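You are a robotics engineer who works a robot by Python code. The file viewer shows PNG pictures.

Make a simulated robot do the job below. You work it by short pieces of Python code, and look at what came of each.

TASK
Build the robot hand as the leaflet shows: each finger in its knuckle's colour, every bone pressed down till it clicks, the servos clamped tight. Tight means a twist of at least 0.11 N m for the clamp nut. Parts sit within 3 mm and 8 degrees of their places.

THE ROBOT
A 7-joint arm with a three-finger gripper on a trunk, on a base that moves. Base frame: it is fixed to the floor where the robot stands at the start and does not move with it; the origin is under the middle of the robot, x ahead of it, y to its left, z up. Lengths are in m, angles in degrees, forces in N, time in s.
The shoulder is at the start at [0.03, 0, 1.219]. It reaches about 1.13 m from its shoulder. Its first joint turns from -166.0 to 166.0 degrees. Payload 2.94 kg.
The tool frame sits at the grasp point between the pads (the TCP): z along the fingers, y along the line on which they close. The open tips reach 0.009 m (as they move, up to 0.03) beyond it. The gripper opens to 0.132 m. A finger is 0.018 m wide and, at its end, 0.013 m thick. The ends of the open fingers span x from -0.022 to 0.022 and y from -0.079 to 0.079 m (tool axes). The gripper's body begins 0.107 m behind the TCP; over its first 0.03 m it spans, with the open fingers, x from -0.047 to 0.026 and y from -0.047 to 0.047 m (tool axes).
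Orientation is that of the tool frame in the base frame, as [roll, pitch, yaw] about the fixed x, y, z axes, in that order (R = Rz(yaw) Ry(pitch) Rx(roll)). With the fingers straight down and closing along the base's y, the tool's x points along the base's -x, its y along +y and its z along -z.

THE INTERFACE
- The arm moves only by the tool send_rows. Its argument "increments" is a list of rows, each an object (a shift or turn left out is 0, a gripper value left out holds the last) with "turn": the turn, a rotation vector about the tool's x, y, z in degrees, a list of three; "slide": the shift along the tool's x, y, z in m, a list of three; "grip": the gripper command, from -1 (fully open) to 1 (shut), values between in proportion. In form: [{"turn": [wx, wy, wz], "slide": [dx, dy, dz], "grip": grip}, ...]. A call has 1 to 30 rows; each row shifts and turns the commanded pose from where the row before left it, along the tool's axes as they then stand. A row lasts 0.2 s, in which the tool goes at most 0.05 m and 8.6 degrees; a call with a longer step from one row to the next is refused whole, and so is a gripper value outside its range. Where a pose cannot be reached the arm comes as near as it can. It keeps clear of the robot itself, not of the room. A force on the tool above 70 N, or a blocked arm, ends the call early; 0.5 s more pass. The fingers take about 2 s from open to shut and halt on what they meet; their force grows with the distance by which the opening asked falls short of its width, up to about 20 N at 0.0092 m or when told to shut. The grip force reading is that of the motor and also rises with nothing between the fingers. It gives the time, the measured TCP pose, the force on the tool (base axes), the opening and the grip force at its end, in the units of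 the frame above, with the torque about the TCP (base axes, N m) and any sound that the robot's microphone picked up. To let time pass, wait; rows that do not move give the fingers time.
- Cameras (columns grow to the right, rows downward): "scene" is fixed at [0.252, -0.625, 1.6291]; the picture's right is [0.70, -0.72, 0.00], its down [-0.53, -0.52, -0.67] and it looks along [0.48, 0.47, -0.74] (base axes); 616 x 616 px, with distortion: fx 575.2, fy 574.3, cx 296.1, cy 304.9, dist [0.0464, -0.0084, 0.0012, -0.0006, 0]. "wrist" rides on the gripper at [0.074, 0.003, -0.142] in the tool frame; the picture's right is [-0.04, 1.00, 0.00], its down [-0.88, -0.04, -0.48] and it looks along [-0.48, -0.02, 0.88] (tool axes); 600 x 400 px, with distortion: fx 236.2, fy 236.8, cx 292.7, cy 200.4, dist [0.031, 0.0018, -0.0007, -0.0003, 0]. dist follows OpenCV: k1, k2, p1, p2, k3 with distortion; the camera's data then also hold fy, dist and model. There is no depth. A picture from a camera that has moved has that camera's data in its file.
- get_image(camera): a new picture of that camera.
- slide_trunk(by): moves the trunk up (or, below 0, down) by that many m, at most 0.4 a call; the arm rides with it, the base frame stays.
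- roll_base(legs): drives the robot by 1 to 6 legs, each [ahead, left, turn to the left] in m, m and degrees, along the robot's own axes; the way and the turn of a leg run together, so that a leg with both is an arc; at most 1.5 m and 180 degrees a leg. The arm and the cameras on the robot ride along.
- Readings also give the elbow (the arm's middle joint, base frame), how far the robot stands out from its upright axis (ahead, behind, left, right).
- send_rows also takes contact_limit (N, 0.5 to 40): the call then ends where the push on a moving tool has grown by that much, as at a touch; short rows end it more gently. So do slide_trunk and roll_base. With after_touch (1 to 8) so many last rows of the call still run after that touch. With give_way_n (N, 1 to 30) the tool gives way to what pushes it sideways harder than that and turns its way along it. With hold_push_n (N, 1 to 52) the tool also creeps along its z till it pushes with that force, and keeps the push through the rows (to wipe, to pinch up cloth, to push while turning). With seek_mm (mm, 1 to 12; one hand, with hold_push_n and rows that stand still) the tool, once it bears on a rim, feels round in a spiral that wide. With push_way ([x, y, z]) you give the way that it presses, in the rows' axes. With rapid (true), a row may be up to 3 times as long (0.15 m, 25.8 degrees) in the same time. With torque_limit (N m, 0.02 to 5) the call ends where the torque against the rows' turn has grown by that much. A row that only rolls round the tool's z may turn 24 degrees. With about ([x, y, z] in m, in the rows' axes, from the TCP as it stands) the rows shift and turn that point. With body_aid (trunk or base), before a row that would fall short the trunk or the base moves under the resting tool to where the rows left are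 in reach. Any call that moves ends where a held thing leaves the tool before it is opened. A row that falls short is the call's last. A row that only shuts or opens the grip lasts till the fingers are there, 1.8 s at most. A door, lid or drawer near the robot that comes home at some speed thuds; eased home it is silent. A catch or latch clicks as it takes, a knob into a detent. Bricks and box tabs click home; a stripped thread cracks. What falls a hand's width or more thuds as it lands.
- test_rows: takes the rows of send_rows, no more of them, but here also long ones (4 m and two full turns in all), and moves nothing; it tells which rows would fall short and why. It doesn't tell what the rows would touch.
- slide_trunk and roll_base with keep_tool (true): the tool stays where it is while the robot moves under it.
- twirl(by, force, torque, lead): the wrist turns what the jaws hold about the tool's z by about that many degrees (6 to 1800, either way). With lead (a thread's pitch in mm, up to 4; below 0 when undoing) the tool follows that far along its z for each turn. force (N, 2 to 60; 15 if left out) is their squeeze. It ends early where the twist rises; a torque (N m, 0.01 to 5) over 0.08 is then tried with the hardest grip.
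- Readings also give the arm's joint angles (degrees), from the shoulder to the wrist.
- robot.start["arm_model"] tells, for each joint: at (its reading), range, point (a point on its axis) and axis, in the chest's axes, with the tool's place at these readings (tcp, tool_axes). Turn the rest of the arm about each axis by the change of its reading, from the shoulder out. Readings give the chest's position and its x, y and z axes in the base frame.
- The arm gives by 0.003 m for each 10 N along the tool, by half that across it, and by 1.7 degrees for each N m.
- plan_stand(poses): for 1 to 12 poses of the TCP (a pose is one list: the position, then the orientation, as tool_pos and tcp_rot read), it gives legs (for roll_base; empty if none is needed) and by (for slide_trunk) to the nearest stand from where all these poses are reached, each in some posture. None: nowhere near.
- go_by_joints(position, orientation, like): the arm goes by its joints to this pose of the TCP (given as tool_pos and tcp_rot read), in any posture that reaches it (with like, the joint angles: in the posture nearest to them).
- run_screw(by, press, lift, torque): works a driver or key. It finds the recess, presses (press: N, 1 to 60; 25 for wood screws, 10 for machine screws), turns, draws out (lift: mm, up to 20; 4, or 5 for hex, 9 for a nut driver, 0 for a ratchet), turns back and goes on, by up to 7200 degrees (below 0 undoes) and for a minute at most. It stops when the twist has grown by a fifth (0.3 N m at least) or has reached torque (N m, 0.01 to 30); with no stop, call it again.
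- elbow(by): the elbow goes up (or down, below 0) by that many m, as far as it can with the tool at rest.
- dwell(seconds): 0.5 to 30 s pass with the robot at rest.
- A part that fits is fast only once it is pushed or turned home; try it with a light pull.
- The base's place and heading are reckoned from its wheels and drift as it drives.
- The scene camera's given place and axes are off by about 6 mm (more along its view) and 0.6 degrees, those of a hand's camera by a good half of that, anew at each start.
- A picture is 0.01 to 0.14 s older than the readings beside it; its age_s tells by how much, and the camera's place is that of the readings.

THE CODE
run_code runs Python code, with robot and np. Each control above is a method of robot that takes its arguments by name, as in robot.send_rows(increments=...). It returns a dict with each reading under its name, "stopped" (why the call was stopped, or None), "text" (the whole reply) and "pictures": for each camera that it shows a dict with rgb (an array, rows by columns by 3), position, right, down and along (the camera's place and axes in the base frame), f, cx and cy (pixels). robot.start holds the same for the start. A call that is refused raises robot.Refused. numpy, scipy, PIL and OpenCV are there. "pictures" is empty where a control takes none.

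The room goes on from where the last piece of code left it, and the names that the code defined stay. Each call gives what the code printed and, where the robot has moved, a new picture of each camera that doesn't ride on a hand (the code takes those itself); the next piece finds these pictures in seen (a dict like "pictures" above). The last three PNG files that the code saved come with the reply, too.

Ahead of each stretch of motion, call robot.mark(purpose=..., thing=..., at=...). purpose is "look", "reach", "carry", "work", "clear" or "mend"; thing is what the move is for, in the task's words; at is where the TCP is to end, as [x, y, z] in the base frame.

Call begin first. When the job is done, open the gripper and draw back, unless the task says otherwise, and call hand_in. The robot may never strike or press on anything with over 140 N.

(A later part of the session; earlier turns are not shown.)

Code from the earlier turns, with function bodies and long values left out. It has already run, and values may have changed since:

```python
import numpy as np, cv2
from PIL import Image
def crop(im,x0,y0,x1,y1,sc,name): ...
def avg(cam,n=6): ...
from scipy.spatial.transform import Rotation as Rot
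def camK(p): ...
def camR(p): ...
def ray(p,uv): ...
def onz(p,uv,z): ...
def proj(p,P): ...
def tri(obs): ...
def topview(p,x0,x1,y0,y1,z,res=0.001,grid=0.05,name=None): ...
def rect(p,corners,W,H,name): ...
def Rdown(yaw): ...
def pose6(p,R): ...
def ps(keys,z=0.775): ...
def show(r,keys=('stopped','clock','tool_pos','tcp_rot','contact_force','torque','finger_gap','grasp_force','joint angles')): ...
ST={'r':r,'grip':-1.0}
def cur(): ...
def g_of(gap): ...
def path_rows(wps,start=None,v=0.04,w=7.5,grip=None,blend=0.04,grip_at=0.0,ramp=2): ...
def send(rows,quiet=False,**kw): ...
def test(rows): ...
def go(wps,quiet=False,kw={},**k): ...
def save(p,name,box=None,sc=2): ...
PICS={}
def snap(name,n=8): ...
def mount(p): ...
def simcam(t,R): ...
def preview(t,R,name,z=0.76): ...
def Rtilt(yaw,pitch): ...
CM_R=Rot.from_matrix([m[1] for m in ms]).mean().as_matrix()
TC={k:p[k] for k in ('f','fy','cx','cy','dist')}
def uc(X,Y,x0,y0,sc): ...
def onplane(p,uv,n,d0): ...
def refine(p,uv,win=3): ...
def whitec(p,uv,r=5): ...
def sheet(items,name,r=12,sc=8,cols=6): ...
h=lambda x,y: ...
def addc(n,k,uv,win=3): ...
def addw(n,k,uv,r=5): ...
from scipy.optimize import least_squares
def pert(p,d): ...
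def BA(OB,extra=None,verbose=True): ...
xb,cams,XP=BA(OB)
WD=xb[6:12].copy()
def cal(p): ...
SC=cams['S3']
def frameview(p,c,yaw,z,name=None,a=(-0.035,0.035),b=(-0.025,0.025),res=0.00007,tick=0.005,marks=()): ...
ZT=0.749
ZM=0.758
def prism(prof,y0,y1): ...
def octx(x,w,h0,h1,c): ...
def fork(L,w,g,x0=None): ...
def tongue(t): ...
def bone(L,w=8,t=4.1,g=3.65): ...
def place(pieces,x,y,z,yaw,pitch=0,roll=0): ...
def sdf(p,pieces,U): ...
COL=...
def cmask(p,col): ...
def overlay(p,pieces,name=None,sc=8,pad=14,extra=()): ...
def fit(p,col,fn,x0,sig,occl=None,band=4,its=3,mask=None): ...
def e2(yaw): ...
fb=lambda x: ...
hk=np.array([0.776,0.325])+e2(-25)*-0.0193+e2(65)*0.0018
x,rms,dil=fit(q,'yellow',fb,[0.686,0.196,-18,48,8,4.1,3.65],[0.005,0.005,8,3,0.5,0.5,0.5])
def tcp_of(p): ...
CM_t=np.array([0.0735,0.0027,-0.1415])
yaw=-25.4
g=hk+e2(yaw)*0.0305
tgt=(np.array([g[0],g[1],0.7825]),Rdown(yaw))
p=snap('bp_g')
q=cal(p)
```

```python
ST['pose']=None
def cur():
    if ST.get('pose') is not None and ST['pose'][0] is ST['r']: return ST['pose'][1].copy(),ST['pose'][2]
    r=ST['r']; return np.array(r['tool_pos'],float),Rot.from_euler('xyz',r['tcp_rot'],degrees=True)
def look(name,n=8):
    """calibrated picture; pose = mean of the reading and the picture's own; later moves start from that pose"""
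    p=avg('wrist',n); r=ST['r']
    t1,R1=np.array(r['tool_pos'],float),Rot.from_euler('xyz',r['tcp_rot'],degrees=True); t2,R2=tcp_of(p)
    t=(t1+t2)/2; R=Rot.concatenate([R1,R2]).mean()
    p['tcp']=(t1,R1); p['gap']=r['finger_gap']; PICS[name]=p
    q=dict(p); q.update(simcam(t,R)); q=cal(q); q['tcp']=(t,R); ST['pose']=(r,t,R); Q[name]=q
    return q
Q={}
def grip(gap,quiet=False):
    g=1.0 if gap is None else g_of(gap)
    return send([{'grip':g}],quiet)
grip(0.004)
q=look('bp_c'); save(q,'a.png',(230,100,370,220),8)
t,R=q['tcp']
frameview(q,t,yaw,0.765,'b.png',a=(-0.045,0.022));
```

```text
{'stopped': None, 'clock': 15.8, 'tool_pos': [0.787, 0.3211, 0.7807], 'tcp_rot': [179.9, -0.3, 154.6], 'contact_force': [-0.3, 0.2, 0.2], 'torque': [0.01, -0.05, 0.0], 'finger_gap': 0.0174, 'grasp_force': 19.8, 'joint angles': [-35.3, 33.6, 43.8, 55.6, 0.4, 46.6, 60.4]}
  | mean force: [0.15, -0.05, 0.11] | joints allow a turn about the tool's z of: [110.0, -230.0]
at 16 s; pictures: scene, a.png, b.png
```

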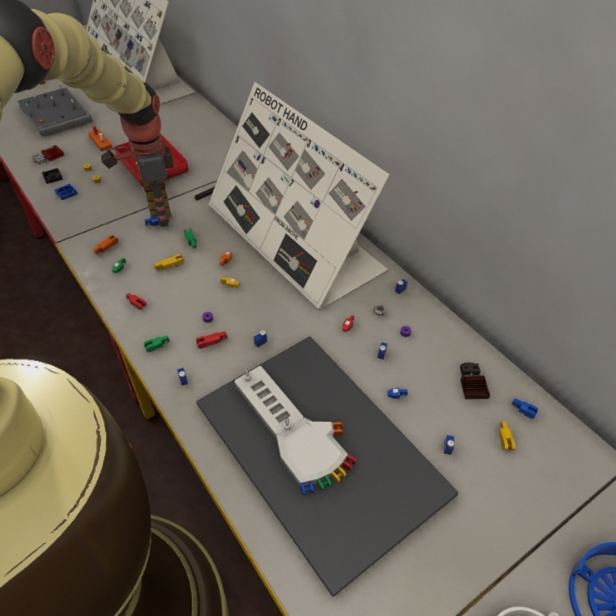

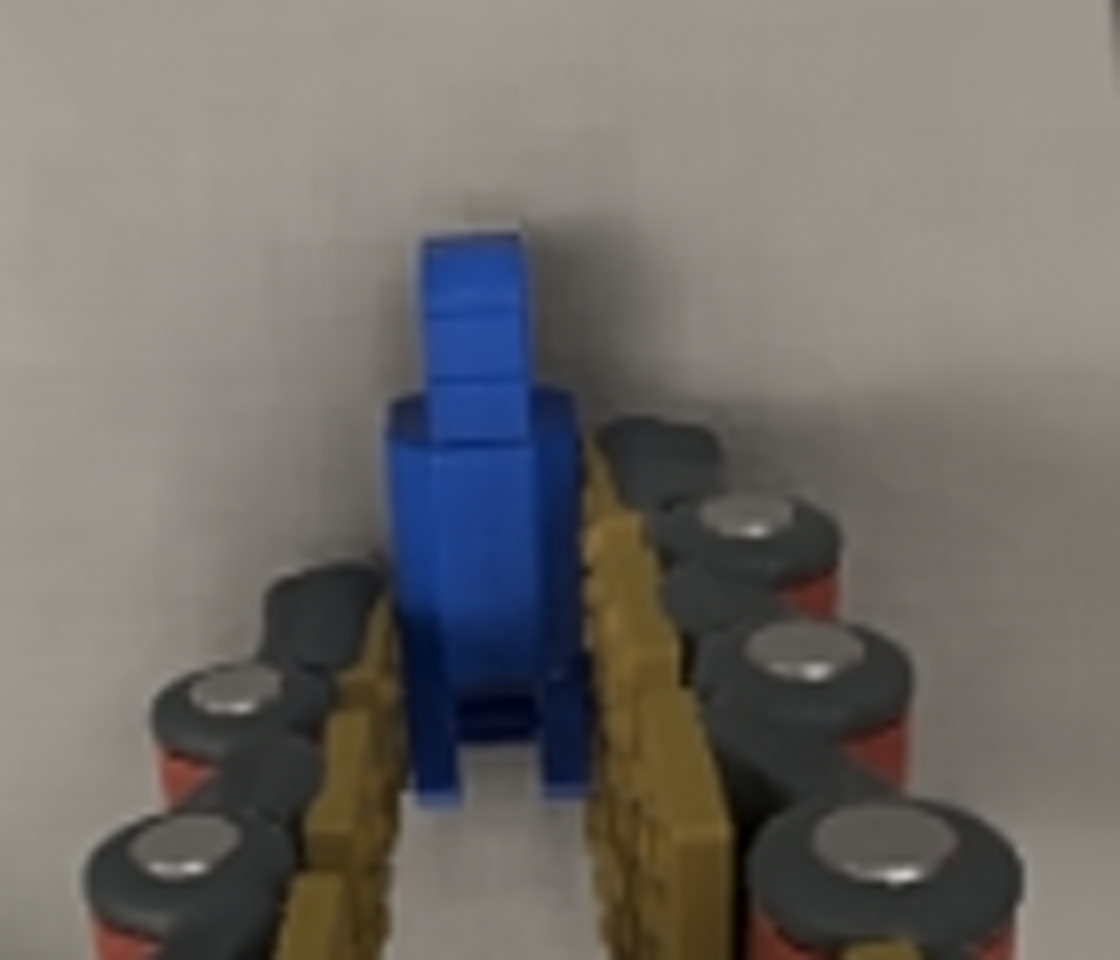

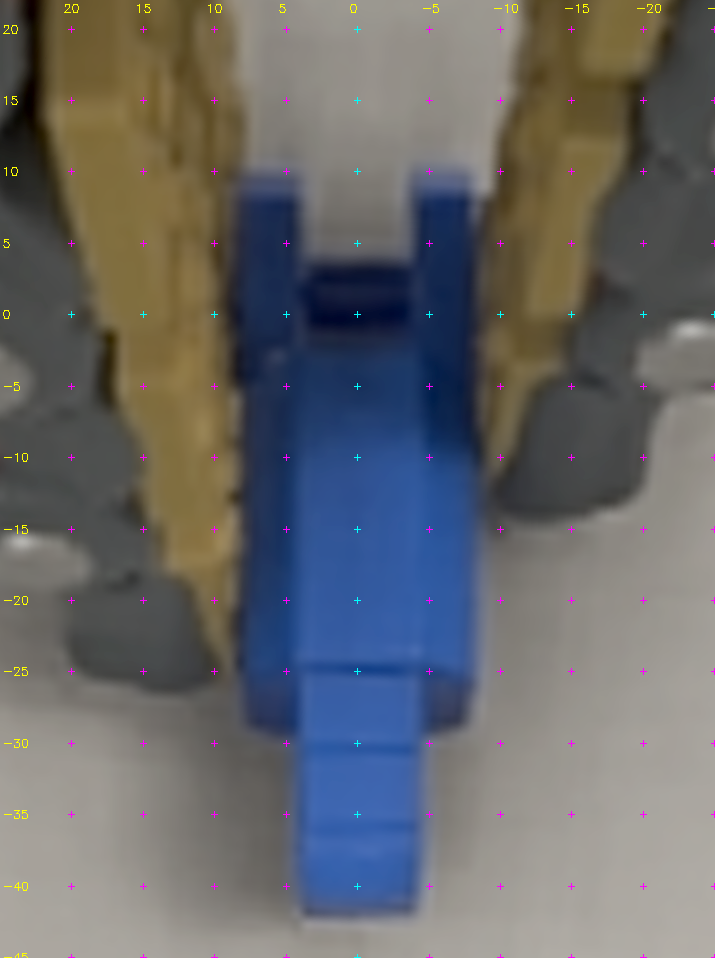

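```python
def knuckle(w=9,g=4.7): return fork(0,w,g,-8.5)
KN={}
ov=[]
for col,x0 in (('blue',(0.5437,-0.370,-121)),('green',(0.5685,-0.384,-107)),('yellow',(0.5955,-0.3915,-93)),('red',(0.623,-0.3895,-79))):
    fk=lambda x: place(knuckle(x[3],x[4]),x[0],x[1],ZM,x[2])
    x,rms,dil=fit(cams['palm0'],col,fk,list(x0)+[9,4.7],[0.002,0.002,2,0.4,0.3],its=2); print(col,x,rms,dil); KN[col]=x
    ov.append(overlay(cams['palm0'],fk(x),sc=12,pad=5))
def stack(ims,name,axis=0):
    H=max(i.shape[0] for i in ims);W=max(i.shape[1] for i in ims)
    o=[np.pad(i,((0,(H-i.shape[0]) if axis else 0),(0,0 if axis else W-i.shape[1]),(0,0))) for i in ims]
    Image.fromarray(np.concatenate(o,axis)).save(name)
stack(ov,'c.png')
D=0.0329; yaw=-121; ZG=0.7815
hov=np.r_[np.array([0.5437,-0.370])+e2(yaw)*(D+0.016),0.812]
t,R=cur()
wps=[(t+[0,0,0.05],R),(np.array([0.75,0.23,0.875]),Rdown(-35)),(np.r_[hov[:2]+[0.015,0.04],0.875],Rdown(yaw+5)),(hov+[0,0,0.02],Rdown(yaw)),(hov,Rdown(yaw))]
rows=path_rows(wps,v=0.045,blend=0.03); print(len(rows)); test(rows)
robot.mark(purpose='carry',thing='blue first bone',at=[float(v) for v in np.r_[np.array([0.5437,-0.370])+e2(yaw)*D,0.7905]])
go(wps,v=0.045,blend=0.03)
q=look('bp_k'); save(q,'a.png',(230,70,370,220),7)
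t,R=q['tcp']
frameview(q,t,yaw,0.774,'b.png',a=(-0.07,-0.01));
```

```text
blue [   0.5432   -0.3702 -121.6656    8.4743    4.7643] 0.10685001252850407 0.17303855641086271
green [   0.5681   -0.3843 -109.2745    8.5833    4.5658] 0.12511644322027193 -0.32661100961165435
yellow [  0.5948  -0.392  -95.0235   8.9224   4.1155] 0.12064161077265034 -0.1474674276726823
red [  0.6222  -0.391  -80.1934   9.8398   2.3785] 0.1296724653992939 -1.3783569207852036
22
test: every row is in reach
{'stopped': None, 'clock': 21.3, 'tool_pos': [0.5196, -0.411, 0.813], 'tcp_rot': [-179.9, -0.1, 59.1], 'contact_force': [-1.2, 0.3, 0.1], 'torque': [0.0, -0.02, -0.03], 'finger_gap': 0.0174, 'grasp_force': 19.8, 'joint angles': [49.2, -1.5, 57.1, 95.1, 0.5, 29.3, 71.5]}
  | joints allow a turn about the tool's z of: [100.0, -240.0]
  err mm [1.09 0.92 1.  ] deg [0.14 0.03 0.1 ] rows 22
at 21 s; pictures: scene, c.png, a.png, b.png
```

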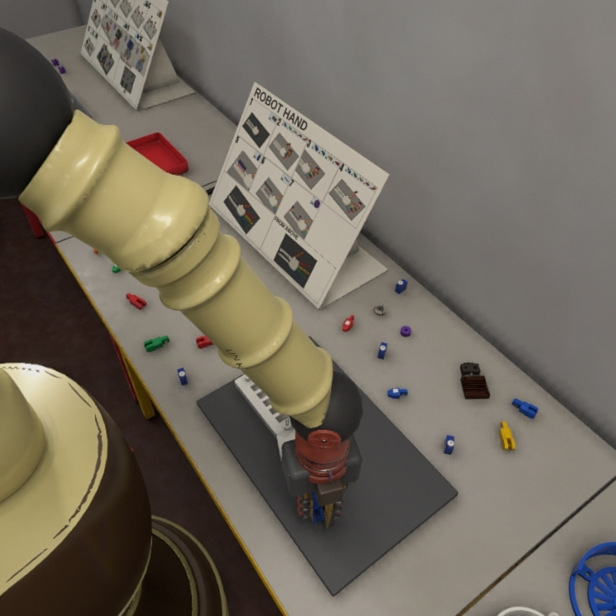

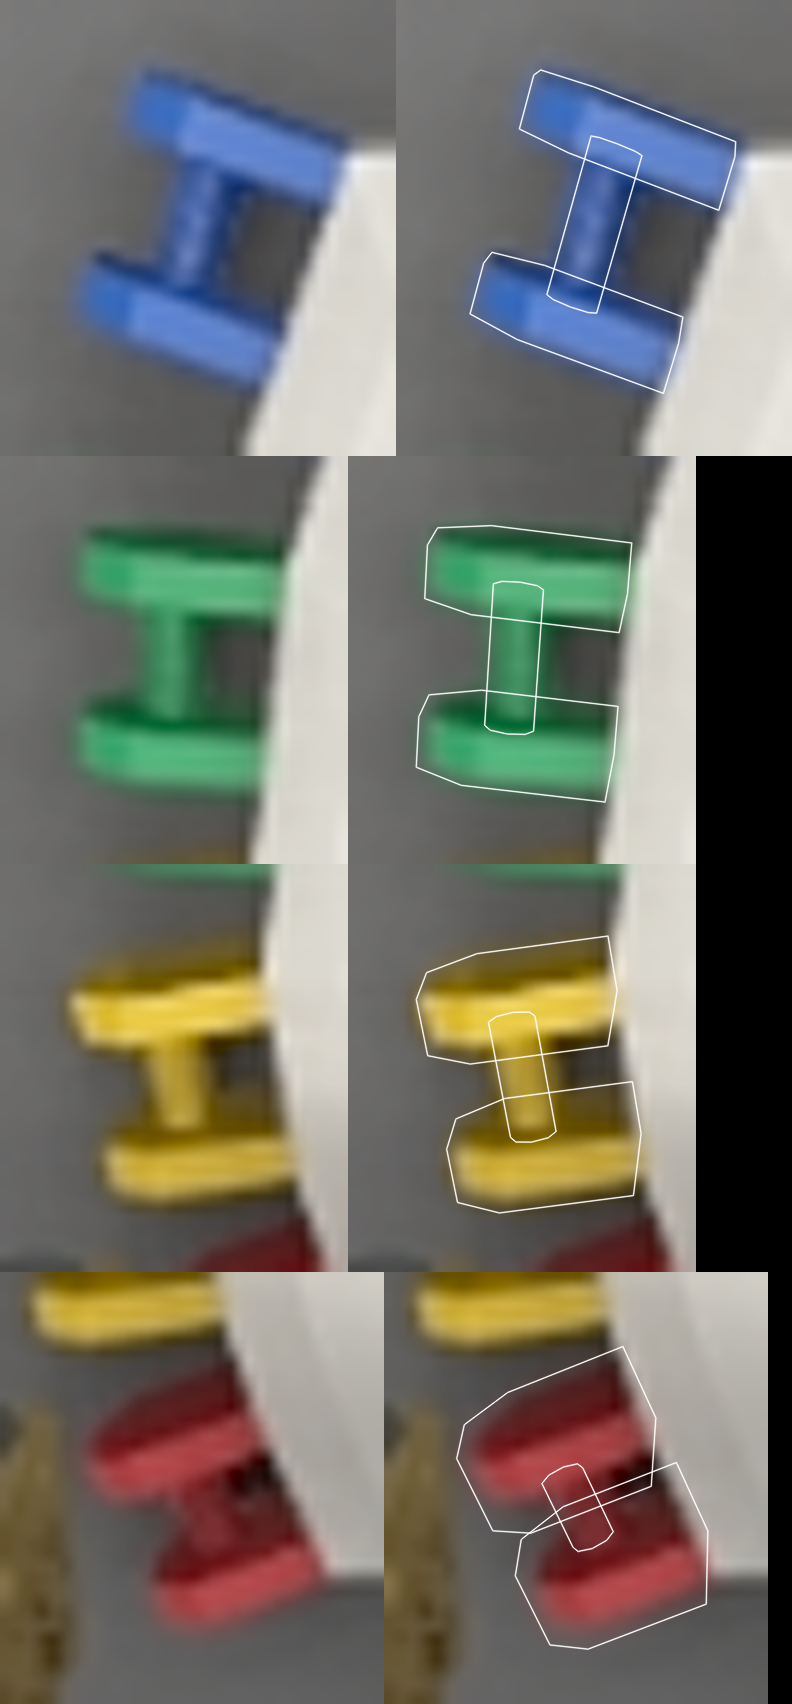

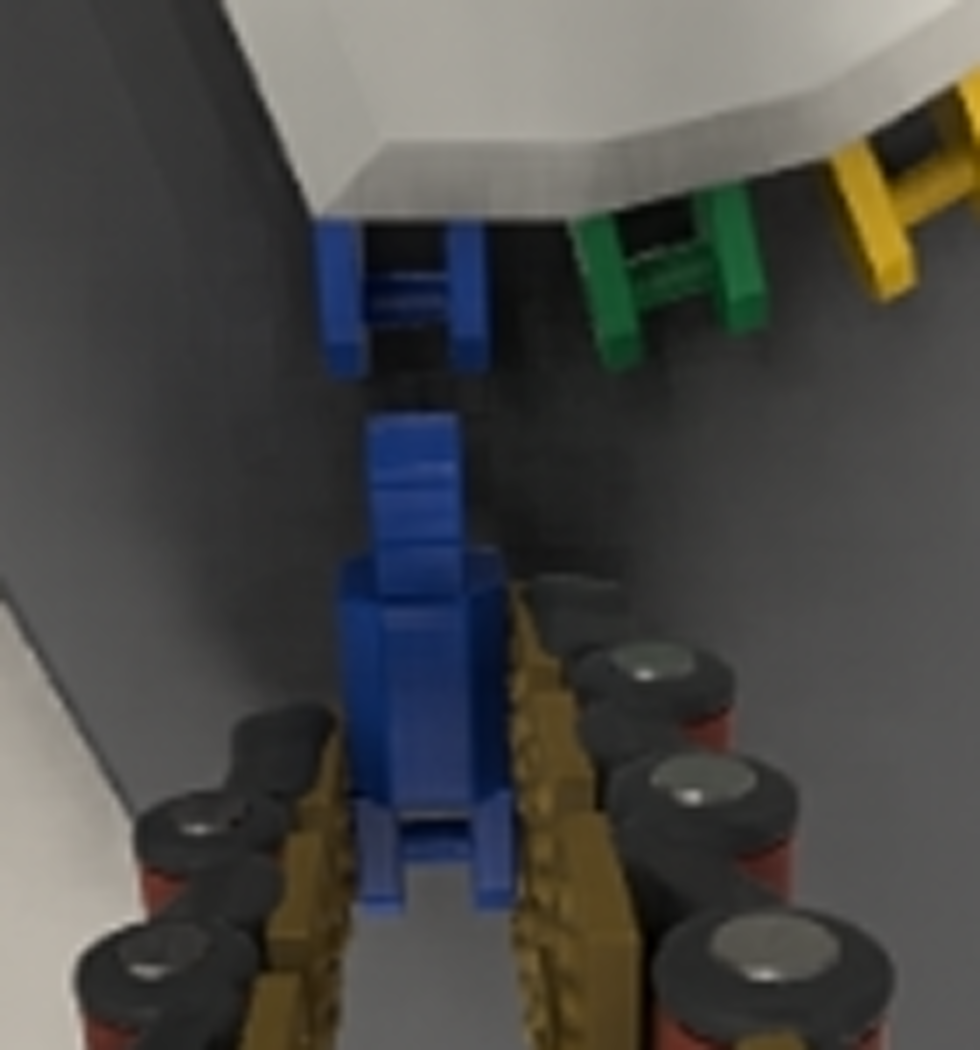

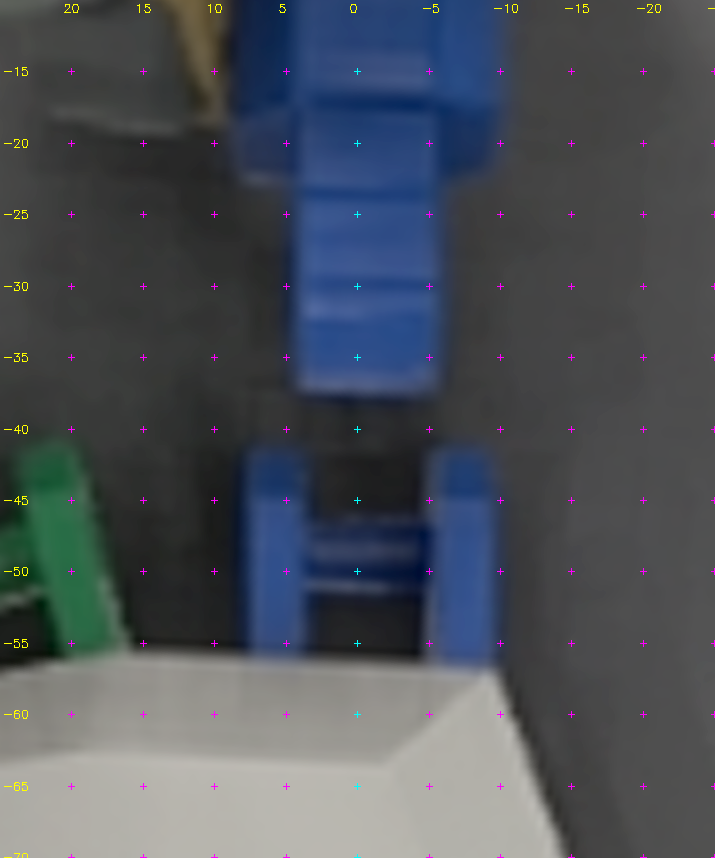

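```python
def rel(a=0,b=0,z=0,dyaw=0,yaw=None):
    t,R=cur(); yw=yaw_of(R) if yaw is None else yaw
    return (t+np.r_[e2(yw)*a+e2(yw+90)*b,z]/1000,Rot.from_euler('z',dyaw,degrees=True)*R)
def yaw_of(R):
    x=-R.as_matrix()[:,0]; return float(np.degrees(np.arctan2(x[1],x[0])))
def inframe(q,P):
    t,R=q['tcp']; yw=yaw_of(R); d=np.array(P[:2])-t[:2]; return np.array([d@e2(yw),d@e2(yw+90)])*1000
fk=lambda x: place(knuckle(x[3],x[4]),x[0],x[1],ZM,x[2])
x,rms,dil=fit(q,'blue',fk,KN['blue'],[0.002,0.002,2,0.2,0.2],its=2,band=3); print(x,rms,dil,inframe(q,x),yaw_of(q['tcp'][1]),q['tcp'][0])
go([rel(-14.9,-0.8,806.5-cur()[0][2]*1000)],v=0.01)
q=look('bp_k2'); t,R=q['tcp']; print(t)
save(q,'a.png',(250,90,330,170),12)
frameview(q,t,yaw_of(R),0.774,'b.png',a=(-0.055,-0.01));
```

```text
[   0.5433   -0.3704 -120.7044    9.22      4.6337] 0.20212720290928135 -0.3519515502178111 [-47.3728  -0.9448] -120.98515485222283 [ 0.5197 -0.4115  0.8127]
{'stopped': None, 'clock': 22.9, 'tool_pos': [0.5256, -0.3983, 0.8067], 'tcp_rot': [-179.9, -0.1, 59.1], 'contact_force': [0.1, -0.5, -0.8], 'torque': [-0.01, 0.01, 0.01], 'finger_gap': 0.0174, 'grasp_force': 20.3, 'joint angles': [47.5, -1.5, 57.7, 95.6, 0.6, 28.2, 73.1]}
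  | joints allow a turn about the tool's z of: [90.0, -240.0]
  err mm [-1.1   0.05  0.2 ] deg [-0.07  0.05  0.09] rows 4
[ 0.5258 -0.3988  0.8065]
at 23 s; pictures: scene, a.png, b.png
```

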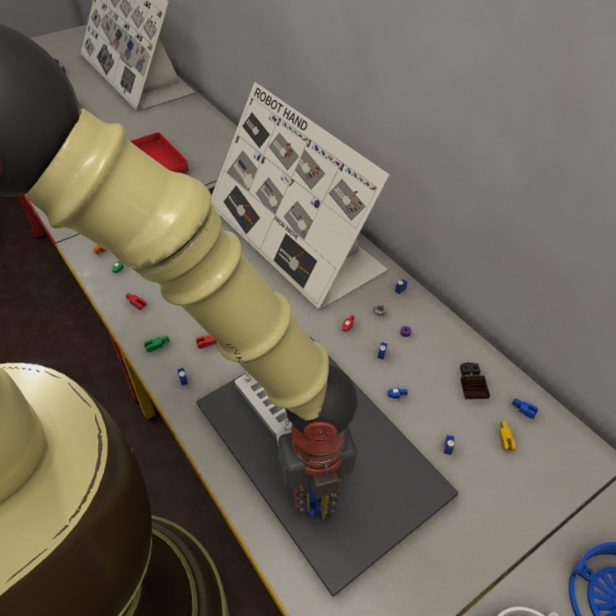

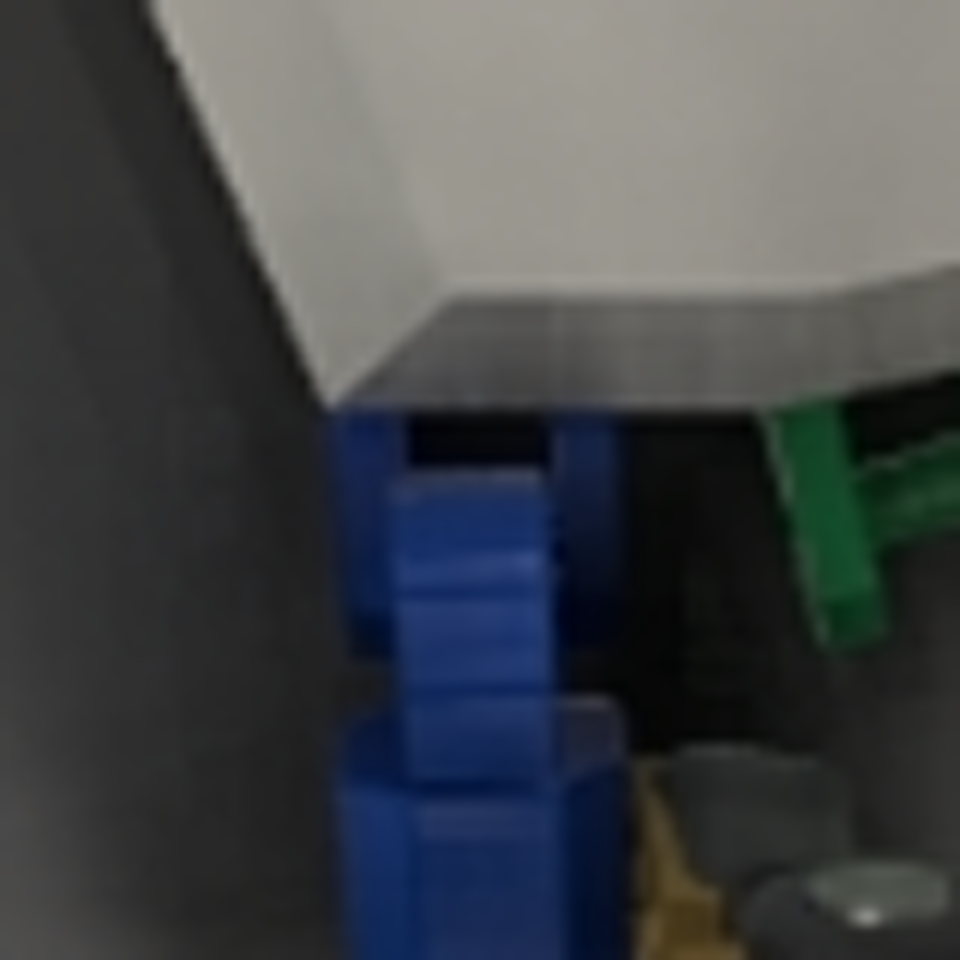

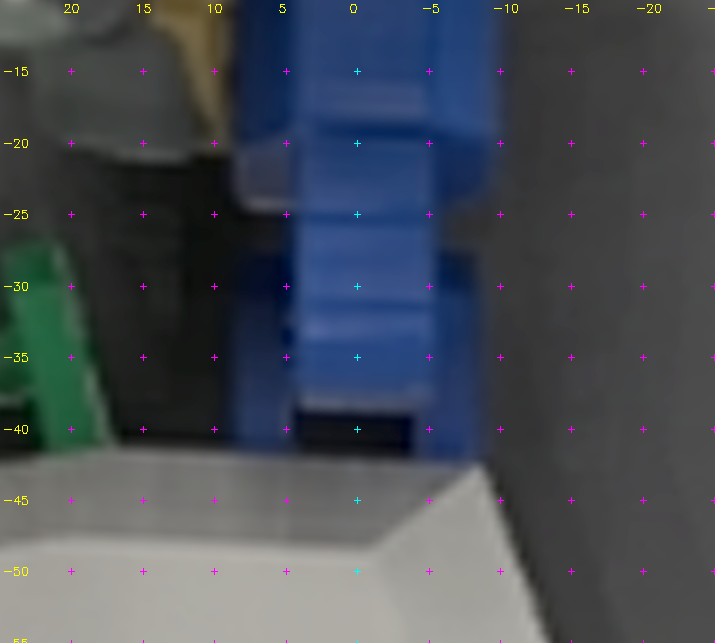

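```python
robot.mark(purpose='work',thing='blue first bone',at=[float(t[0]),float(t[1]),0.7905])
rows=[{'slide':[0,0.0003,0.0008]}]+[{'slide':[0,0,0.0015]}]*10
r=send(rows,contact_limit=4)
q=look('bp_k3'); t,R=q['tcp']; print(t)
save(q,'a.png',(250,100,330,210),9)
frameview(q,t,yaw_of(R),0.774,'b.png',a=(-0.055,0.015));
```

```text
{'stopped': "stopped in row 11: the force on the tool changed by as much as was asked; the commanded pose now lies on the row's line, as far along as the tool got", 'clock': 25.7, 'tool_pos': [0.5266, -0.3985, 0.7929], 'tcp_rot': [-179.9, -0.2, 59.1], 'contact_force': [-0.4, 0.0, 0.6], 'torque': [0.0, -0.04, 0.06], 'finger_gap': 0.0174, 'grasp_force': 20.8, 'joint angles': [47.3, -0.1, 58.4, 94.8, 0.6, 26.8, 73.2]}
  | joints allow a turn about the tool's z of: [90.0, -240.0] | heard: snap | stopped in row 11: the force on the tool changed by as much as was asked; the commanded pose now lies on the row's line, as far along as the tool got
[ 0.527  -0.3986  0.7926]
at 26 s; pictures: scene, a.png, b.png
```

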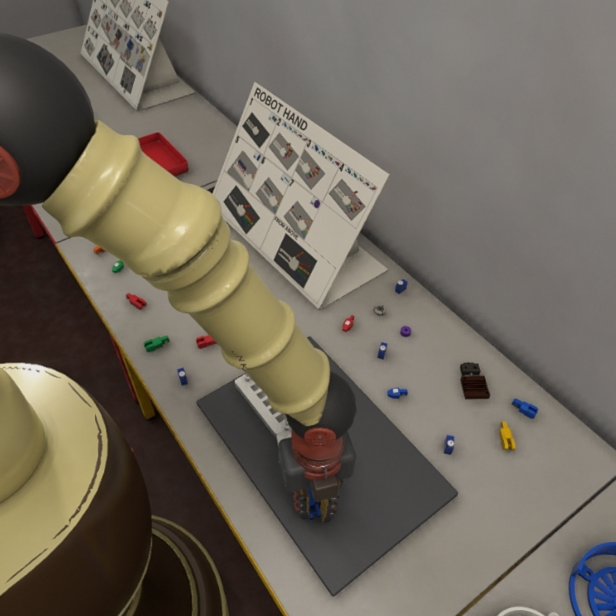

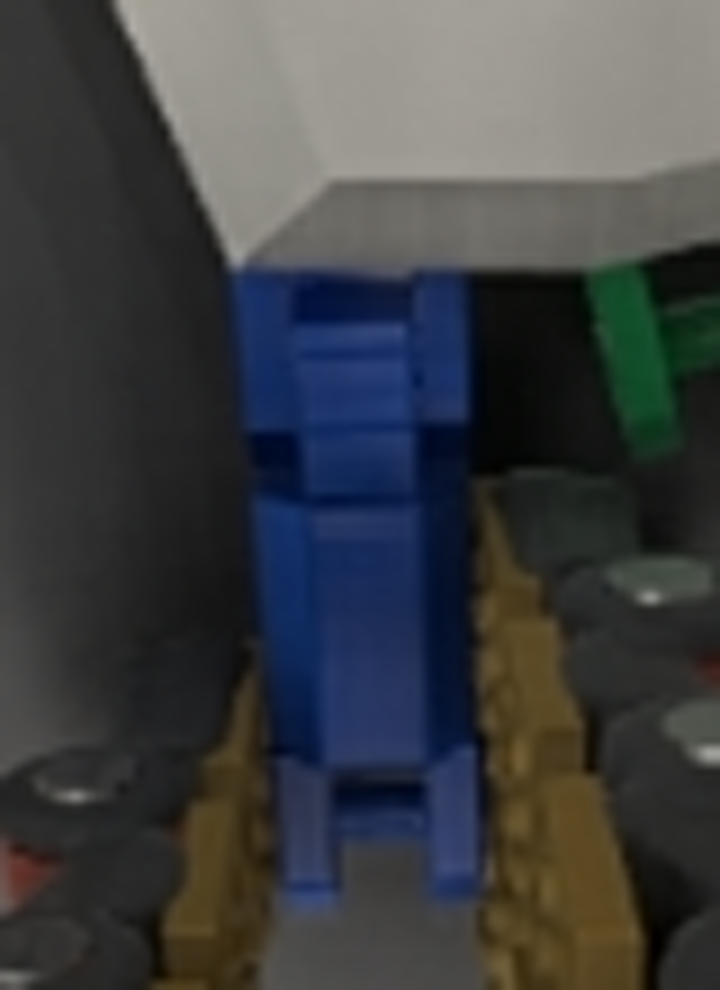

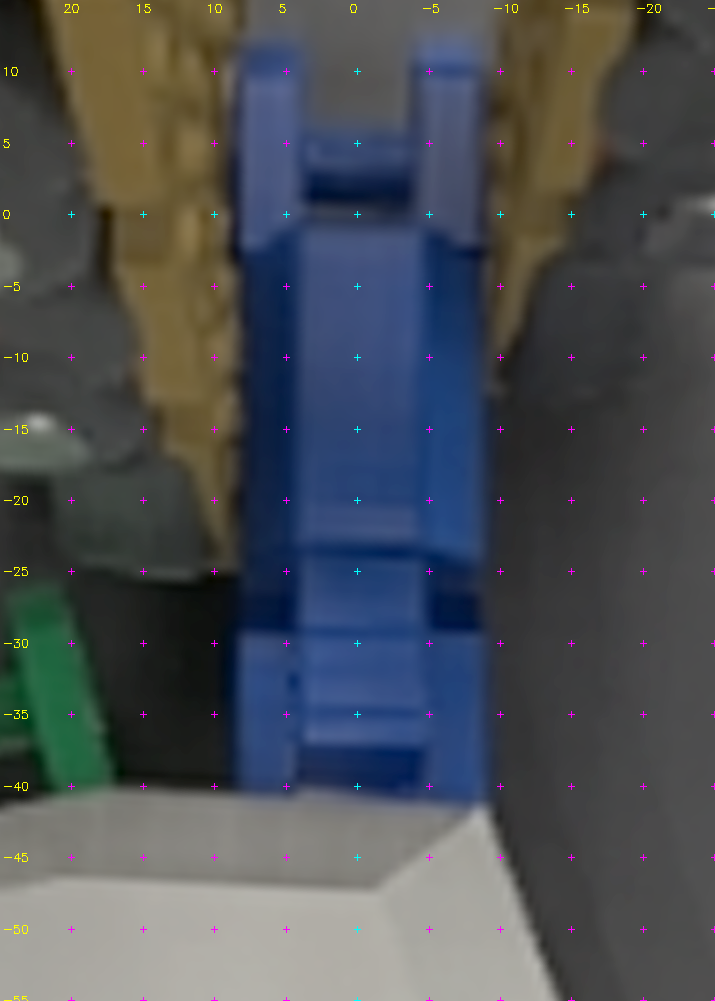

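```python
r=send([{'slide':[0,0,0.001]}]*5,contact_limit=5)
q=look('bp_k4'); t,R=q['tcp']; print(t)
frameview(q,t,yaw_of(R),0.774,'b.png',a=(-0.055,0.015));
```

```text
{'stopped': "stopped in row 5: the force on the tool changed by as much as was asked; the commanded pose now lies on the row's line, as far along as the tool got", 'clock': 27.2, 'tool_pos': [0.5266, -0.3985, 0.7929], 'tcp_rot': [-179.9, -0.2, 59.2], 'contact_force': [-0.5, 0.0, -1.5], 'torque': [-0.01, 0.01, 0.03], 'finger_gap': 0.0174, 'grasp_force': 20.1, 'joint angles': [47.3, 0.0, 58.4, 94.8, 0.6, 26.8, 73.1]}
  | joints allow a turn about the tool's z of: [90.0, -240.0] | stopped in row 5: the force on the tool changed by as much as was asked; the commanded pose now lies on the row's line, as far along as the tool got
[ 0.527  -0.3986  0.7925]
at 27 s; pictures: scene, b.png
```

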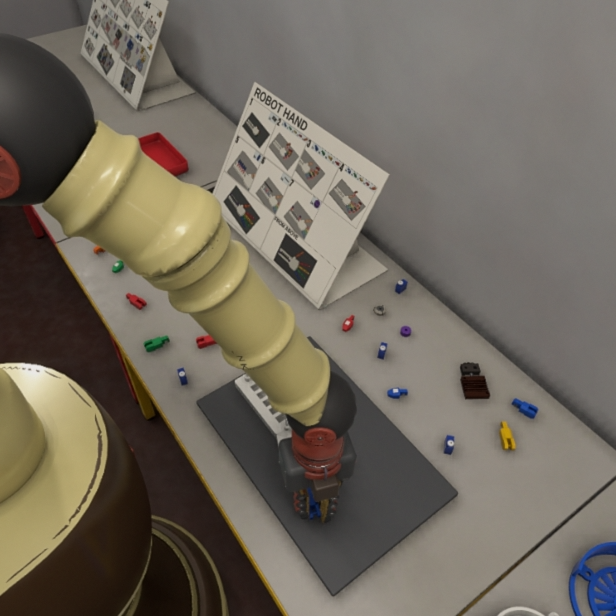

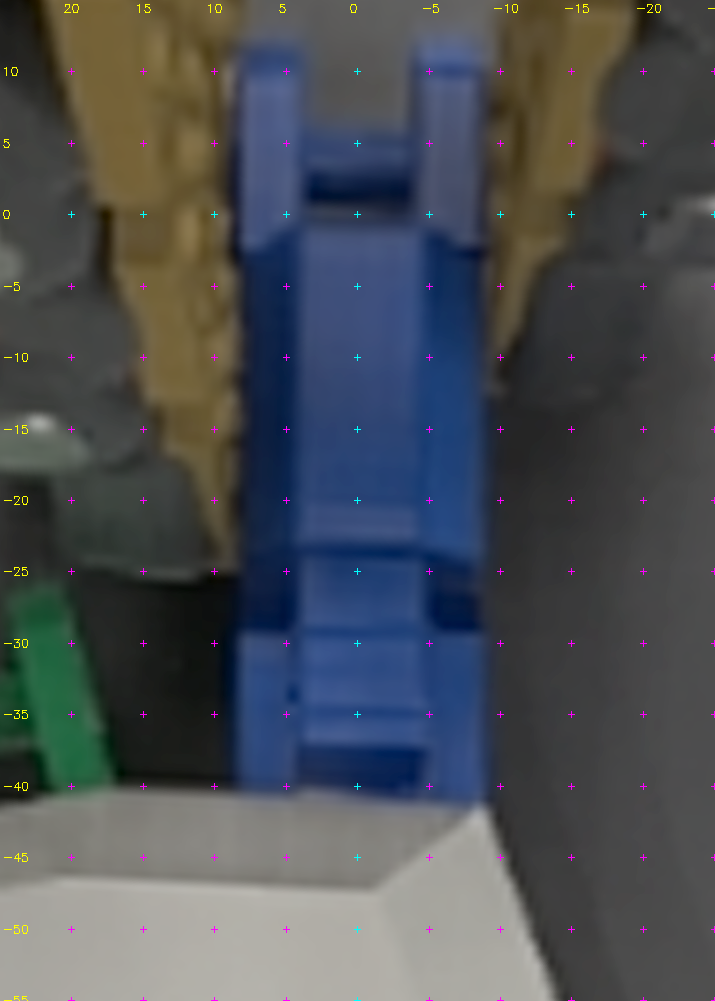

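```python
r=send([{'slide':[0,0,-0.001]},{},{},{}])
```

```text
{'stopped': None, 'clock': 28.0, 'tool_pos': [0.5266, -0.3985, 0.793], 'tcp_rot': [-179.9, -0.1, 59.2], 'contact_force': [-0.6, 0.8, -3.5], 'torque': [-0.02, -0.05, 0.02], 'finger_gap': 0.0174, 'grasp_force': 20.0, 'joint angles': [47.3, -0.1, 58.4, 94.9, 0.5, 26.7, 73.2]}
  | mean force: [-0.39, 0.1, -3.26] | joints allow a turn about the tool's z of: [90.0, -240.0]
at 28 s; pictures: scene
```

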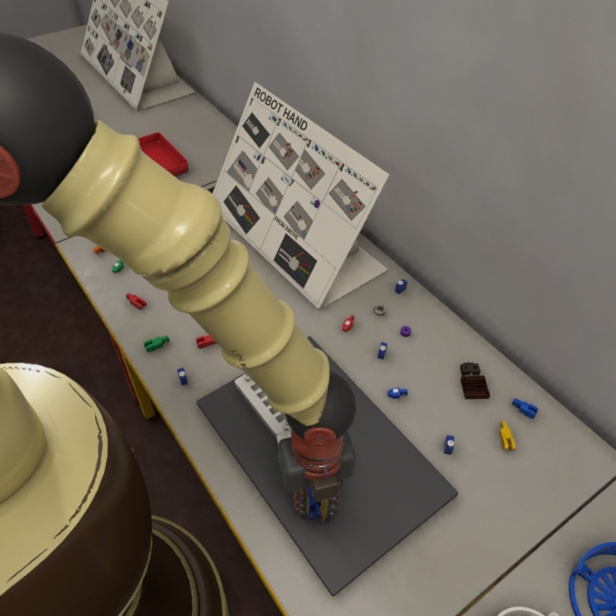

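```python
def fitb(q,col,x0,shape,model=bone,z=None,occl=None,free=None,sp=0.004,sy=8):
    z=ZT if z is None else z
    x,rms,dil=fit(q,col,lambda x: place(model(*shape),x[0],x[1],z,x[2]),x0,[sp,sp,sy],occl)
    if free is not None:
        x,rms,dil=fit(q,col,lambda x: place(model(*x[3:]),x[0],x[1],z,x[2]),list(x)+list(shape),[0.002,0.002,3]+list(free),occl,its=1,band=3)
        shape=x[3:]
    return x,rms,dil,place(model(*shape),x[0],x[1],z,x[2])
PARTS={}
ov=[]
for n,col,x0,L in (('gp','green',(0.779,0.199,64),45),('yp','yellow',(0.686,0.198,-17),48),('rp','red',(0.657,-0.044,153),46),('op','orange',(0.62,0.335,12),46),
   ('bm','blue',(0.912,-0.525,-80),28),('gm','green',(0.573,0.027,160),34),('ym','yellow',(0.853,-0.531,-138),37),('rm','red',(0.592,0.169,-88),34)):
    x,rms,dil,ps=fitb(SC,col,x0,[L,8.7,4,3.6],free=[2,0.01,0.01,0.01],sp=0.008); print(n,x[:4],round(rms,3),round(dil,2)); PARTS[n]=x
    ov.append(overlay(SC,ps,sc=6,pad=6))
stack(ov,'c.png')
def swing(p0,y0,p1,y1,zt=0.875,up=0.035,down=0.0):
    """waypoints from p0 to p1 over travel height zt, yaw from y0 to y1 (unwrapped)"""
    p0=np.array(p0,float);p1=np.array(p1,float); d=np.linalg.norm((p1-p0)[:2]); w=[(p0+[0,0,up],Rdown(y0))] if up else []
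    a=min(0.3,0.07/max(d,1e-6))
    for f in (a,0.5,1-a):
        w.append((np.r_[(p0+(p1-p0)*f)[:2],zt],Rdown(y0+(y1-y0)*f)))
    if down: w.append((p1+[0,0,down],Rdown(y1)))
    w.append((p1,Rdown(y1))); return w
def pick_hover(n,D,y0,ychoice=None,gap=0.04,zh=0.835,zt=0.875,thing=''):
    x=PARTS[n]; yw=x[2] if ychoice is None else ychoice
    g=x[:2]+e2(yw)*D; t,R=cur()
    wps=swing(t,y0,np.r_[g,zh],yw,zt=zt)
    rows=path_rows(wps,v=0.048,w=8.3,blend=0.03,grip=g_of(gap),grip_at=0.25)
    tr=robot.test_rows(increments=rows[:30])['text']
    assert 'every row' in tr,tr
    robot.mark(purpose='reach',thing=thing,at=[float(g[0]),float(g[1]),0.782])
    r=send(rows); print('rows',len(rows),'err',np.round((cur()[0]-wps[-1][0])*1000,1))
    return look(n+'_h')
robot.mark(purpose='clear',thing='blue first bone',at=[0.527,-0.3985,0.83])
grip(0.023)
q=pick_hover('gp',0.032,-121,thing='green first bone')
x,rms,dil,ps=fitb(q,'green',PARTS['gp'][:3],[PARTS['gp'][3],8.7,4.1,3.65],free=[2,0.5,0.2,0.2]); print(x,rms,dil,inframe(q,x),yaw_of(q['tcp'][1]))
overlay(q,ps,'a.png',9)
frameview(q,x,x[2],0.765,'b.png',a=(-0.012,0.06),b=(-0.016,0.016));
```

```text
gp [ 0.7848  0.2025 66.3077 44.1376] 0.109 -0.71
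yp [  0.6882   0.2028 -20.3198  46.2937] 0.109 0.3
rp [  0.6582  -0.0403 157.1959  43.2008] 0.106 -0.05
op [ 0.627   0.3376  6.4371 42.4857] 0.1 0.23
bm [  0.9151  -0.5216 -87.1109  26.8089] 0.132 -0.39
gm [  0.5749   0.0324 166.0868  30.89  ] 0.148 -0.5
ym [   0.8593   -0.5289 -137.6812   35.4039] 0.104 0.03
rm [  0.5941   0.1717 -83.9602  32.467 ] 0.102 -0.43
{'stopped': None, 'clock': 29.0, 'tool_pos': [0.5269, -0.3978, 0.7939], 'tcp_rot': [-179.8, -0.1, 59.2], 'contact_force': [0.4, 0.6, 0.4], 'torque': [-0.03, 0.02, 0.02], 'finger_gap': 0.0226, 'grasp_force': 0.1, 'joint angles': [47.3, -0.1, 58.3, 94.8, 0.5, 27.1, 73.3]}
  | mean force: [0.03, -0.03, -1.28] | joints allow a turn about the tool's z of: [90.0, -240.0]
{'stopped': None, 'clock': 35.3, 'tool_pos': [0.7987, 0.2332, 0.8328], 'tcp_rot': [-179.5, 0.0, -114.1], 'contact_force': [-0.7, -0.4, 0.0], 'torque': [-0.04, -0.02, 0.01], 'finger_gap': 0.0395, 'grasp_force': 0.1, 'joint angles': [-28.5, 24.9, 40.9, 68.1, -0.5, 45.6, -37.0]}
  | joints allow a turn about the tool's z of: [210.0, -130.0]
rows 26 err [ 1.   1.4 -2.2]
[ 0.7841  0.206  66.3054 40.4902  6.433   2.6718  5.8253] 0.09377715617433402 1.8476804196647643 [-29.5127   2.0238] 65.89150833683732
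at 35 s; pictures: scene, c.png, a.png, b.png
```

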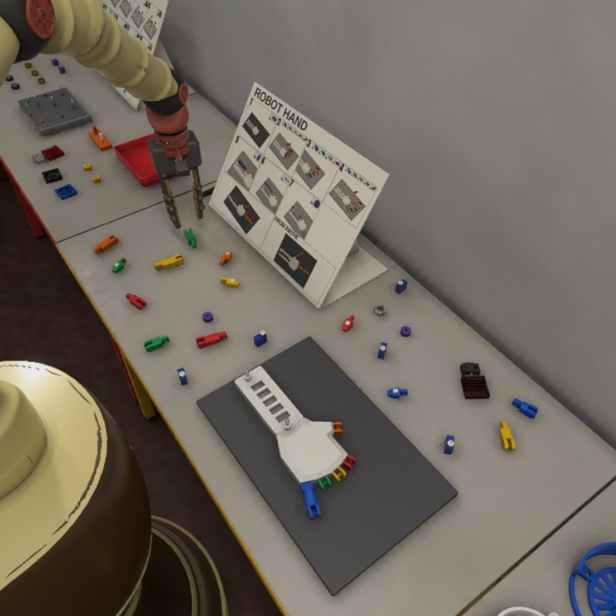

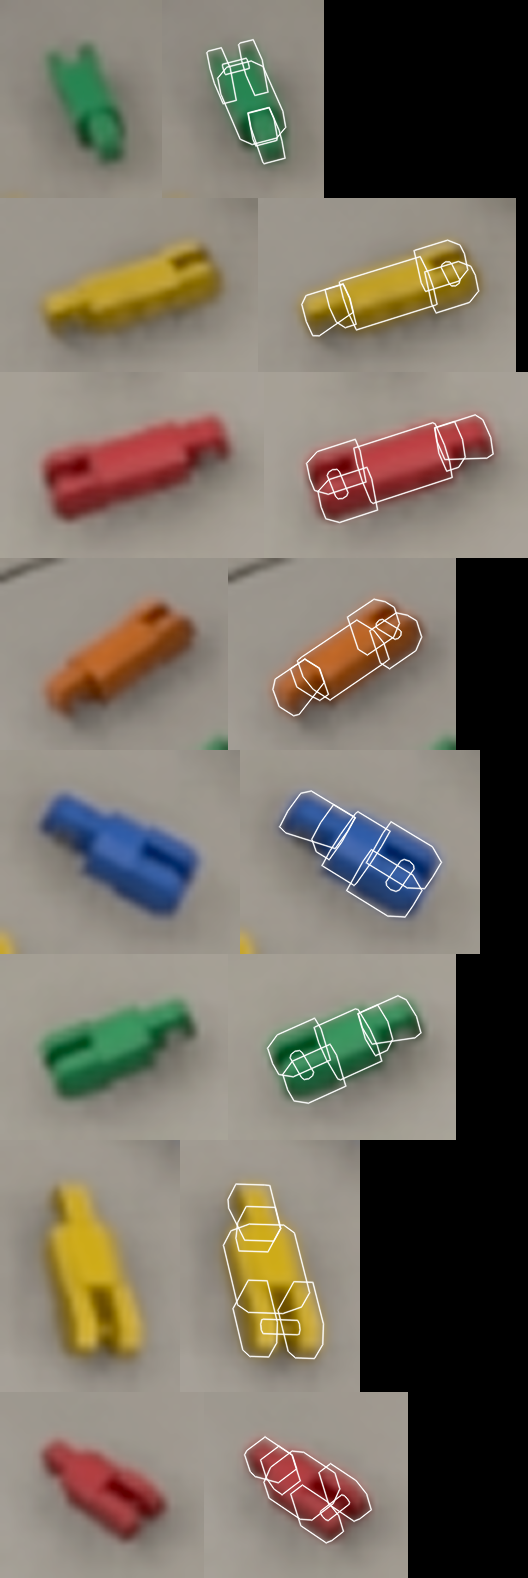

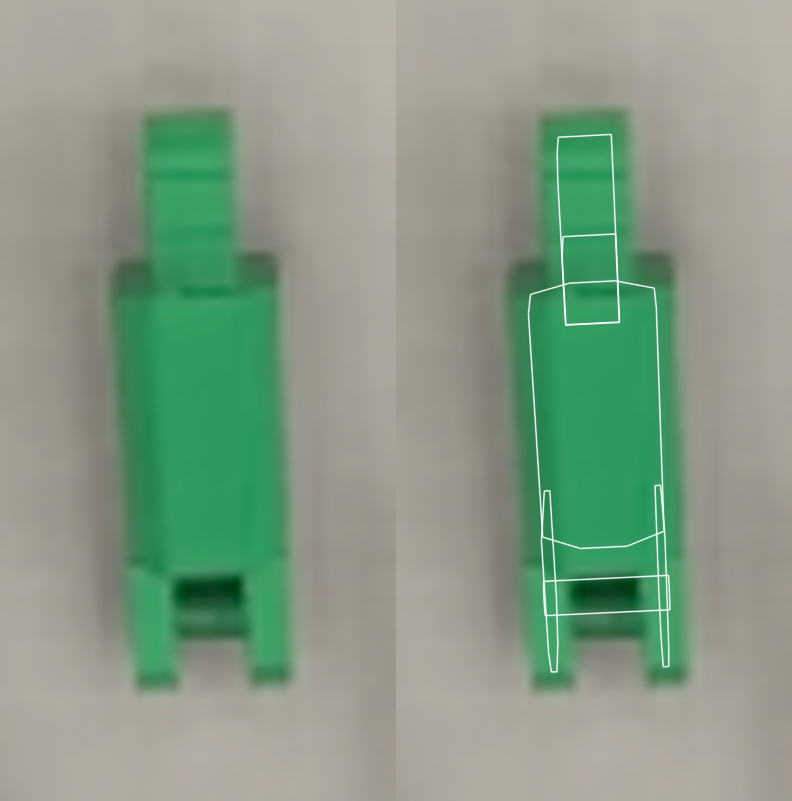

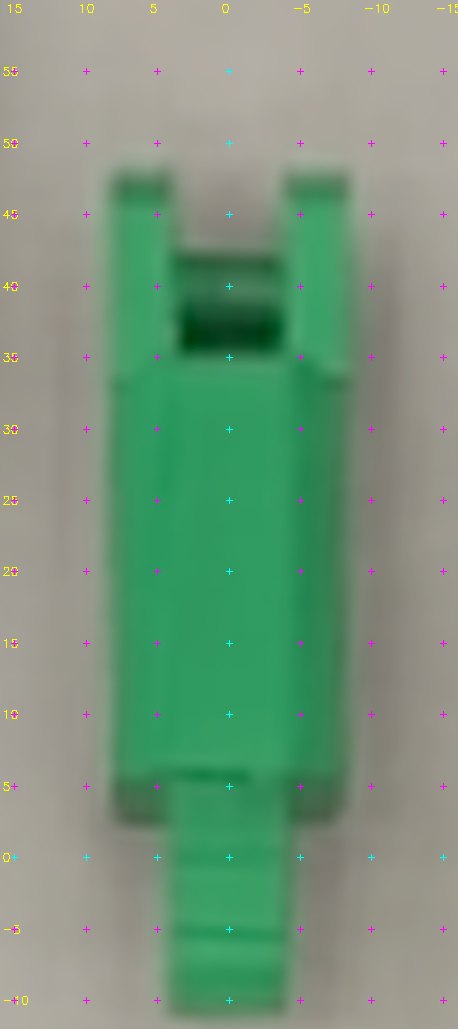

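```python
def fit(p,col,fn,x0,sig,occl=None,band=4,its=3,mask=None):
    M=cmask(p,col) if mask is None else mask; x0=np.array(x0,float); sig=np.array(sig,float); z=np.zeros(len(x0))
    for it,sg in enumerate([1.5,0.8,0.5][-its:]):
        ps=fn(x0+z*sig); uv=np.vstack([proj(p,v) for v in ps])
        a,b=np.maximum(np.floor(uv.min(0))-10,0).astype(int),np.minimum(np.ceil(uv.max(0))+10,[M.shape[1]-1,M.shape[0]-1]).astype(int)
        u,v=np.meshgrid(np.arange(a[0],b[0]),np.arange(a[1],b[1])); U=np.c_[u.ravel(),v.ravel()]
        k=np.abs(sdf(p,ps,U))<(band+4 if sg>1 else band)
        if occl is not None: k&=sdf(p,occl,U)>1.5
        U=U[k]; m=(cv2.GaussianBlur(M,(0,0),2*sg) if sg>1 else M)[U[:,1],U[:,0]]
        f=lambda z: np.r_[(1/(1+np.exp(np.clip(sdf(p,fn(x0+z*sig),U)/sg,-30,30)))-m)/0.35,z]
        s=least_squares(f,z,loss='soft_l1',x_scale=1.0,max_nfev=40); z=s.x
    return x0+z*sig,float(np.sqrt(np.mean(s.fun[:len(U)]**2))*0.35),0.0
for nm,qq,col,x0,L in (('gp',q,'green',x[:3],45),('bp',cams['bp_h'],'blue',[0.7593,0.3348,-25.3],39)):
    xx,rms,_,ps=fitb(qq,col,x0,[L,8.4,4.1,3.65],free=[2,0.3,0.2,0.2]); print(nm,xx,rms)
hk=x[:2]+e2(x[2])*-0.0026; print(hk); yaw=x[2]
def descend_grip(hk,yaw,D,n,z=0.7822,close=0.004,lat=0.0):
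    g=np.array(hk[:2])+e2(yaw)*D+e2(yaw+90)*lat; tgt=(np.r_[g,z],Rdown(yaw))
    rows=path_rows([(tgt[0]+[0,0,0.022],tgt[1]),tgt],v=0.025,blend=0.015)+[{},{'grip':g_of(close)}]
    r=send(rows); q=look(n+'_c'); print(np.round((q['tcp'][0]-tgt[0])*1000,1)); return q
q=descend_grip(hk,yaw,0.032,'gp')
t,R=q['tcp']
frameview(q,t,yaw_of(R),0.765,'b.png',a=(-0.045,0.025),b=(-0.02,0.02));
```

```text
gp [ 0.7835  0.2046 66.3644 43.7254  8.1692  4.2257  3.571 ] 0.15970562572451044
bp [  0.7601   0.3347 -25.3718  37.4501   8.4091   4.4418   3.6186] 0.14541848326856305
[0.7831 0.2036]
{'stopped': None, 'clock': 37.5, 'tool_pos': [0.7955, 0.2317, 0.7829], 'tcp_rot': [179.9, -0.1, -113.7], 'contact_force': [-0.2, 0.4, -0.1], 'torque': [0.02, 0.01, 0.03], 'finger_gap': 0.0171, 'grasp_force': 20.0, 'joint angles': [-28.5, 28.6, 43.4, 65.7, 0.1, 42.2, -37.9]}
  | mean force: [-0.17, -0.07, -0.04] | joints allow a turn about the tool's z of: [210.0, -130.0]
[-0.9 -1.   0.2]
at 38 s; pictures: scene, b.png
```

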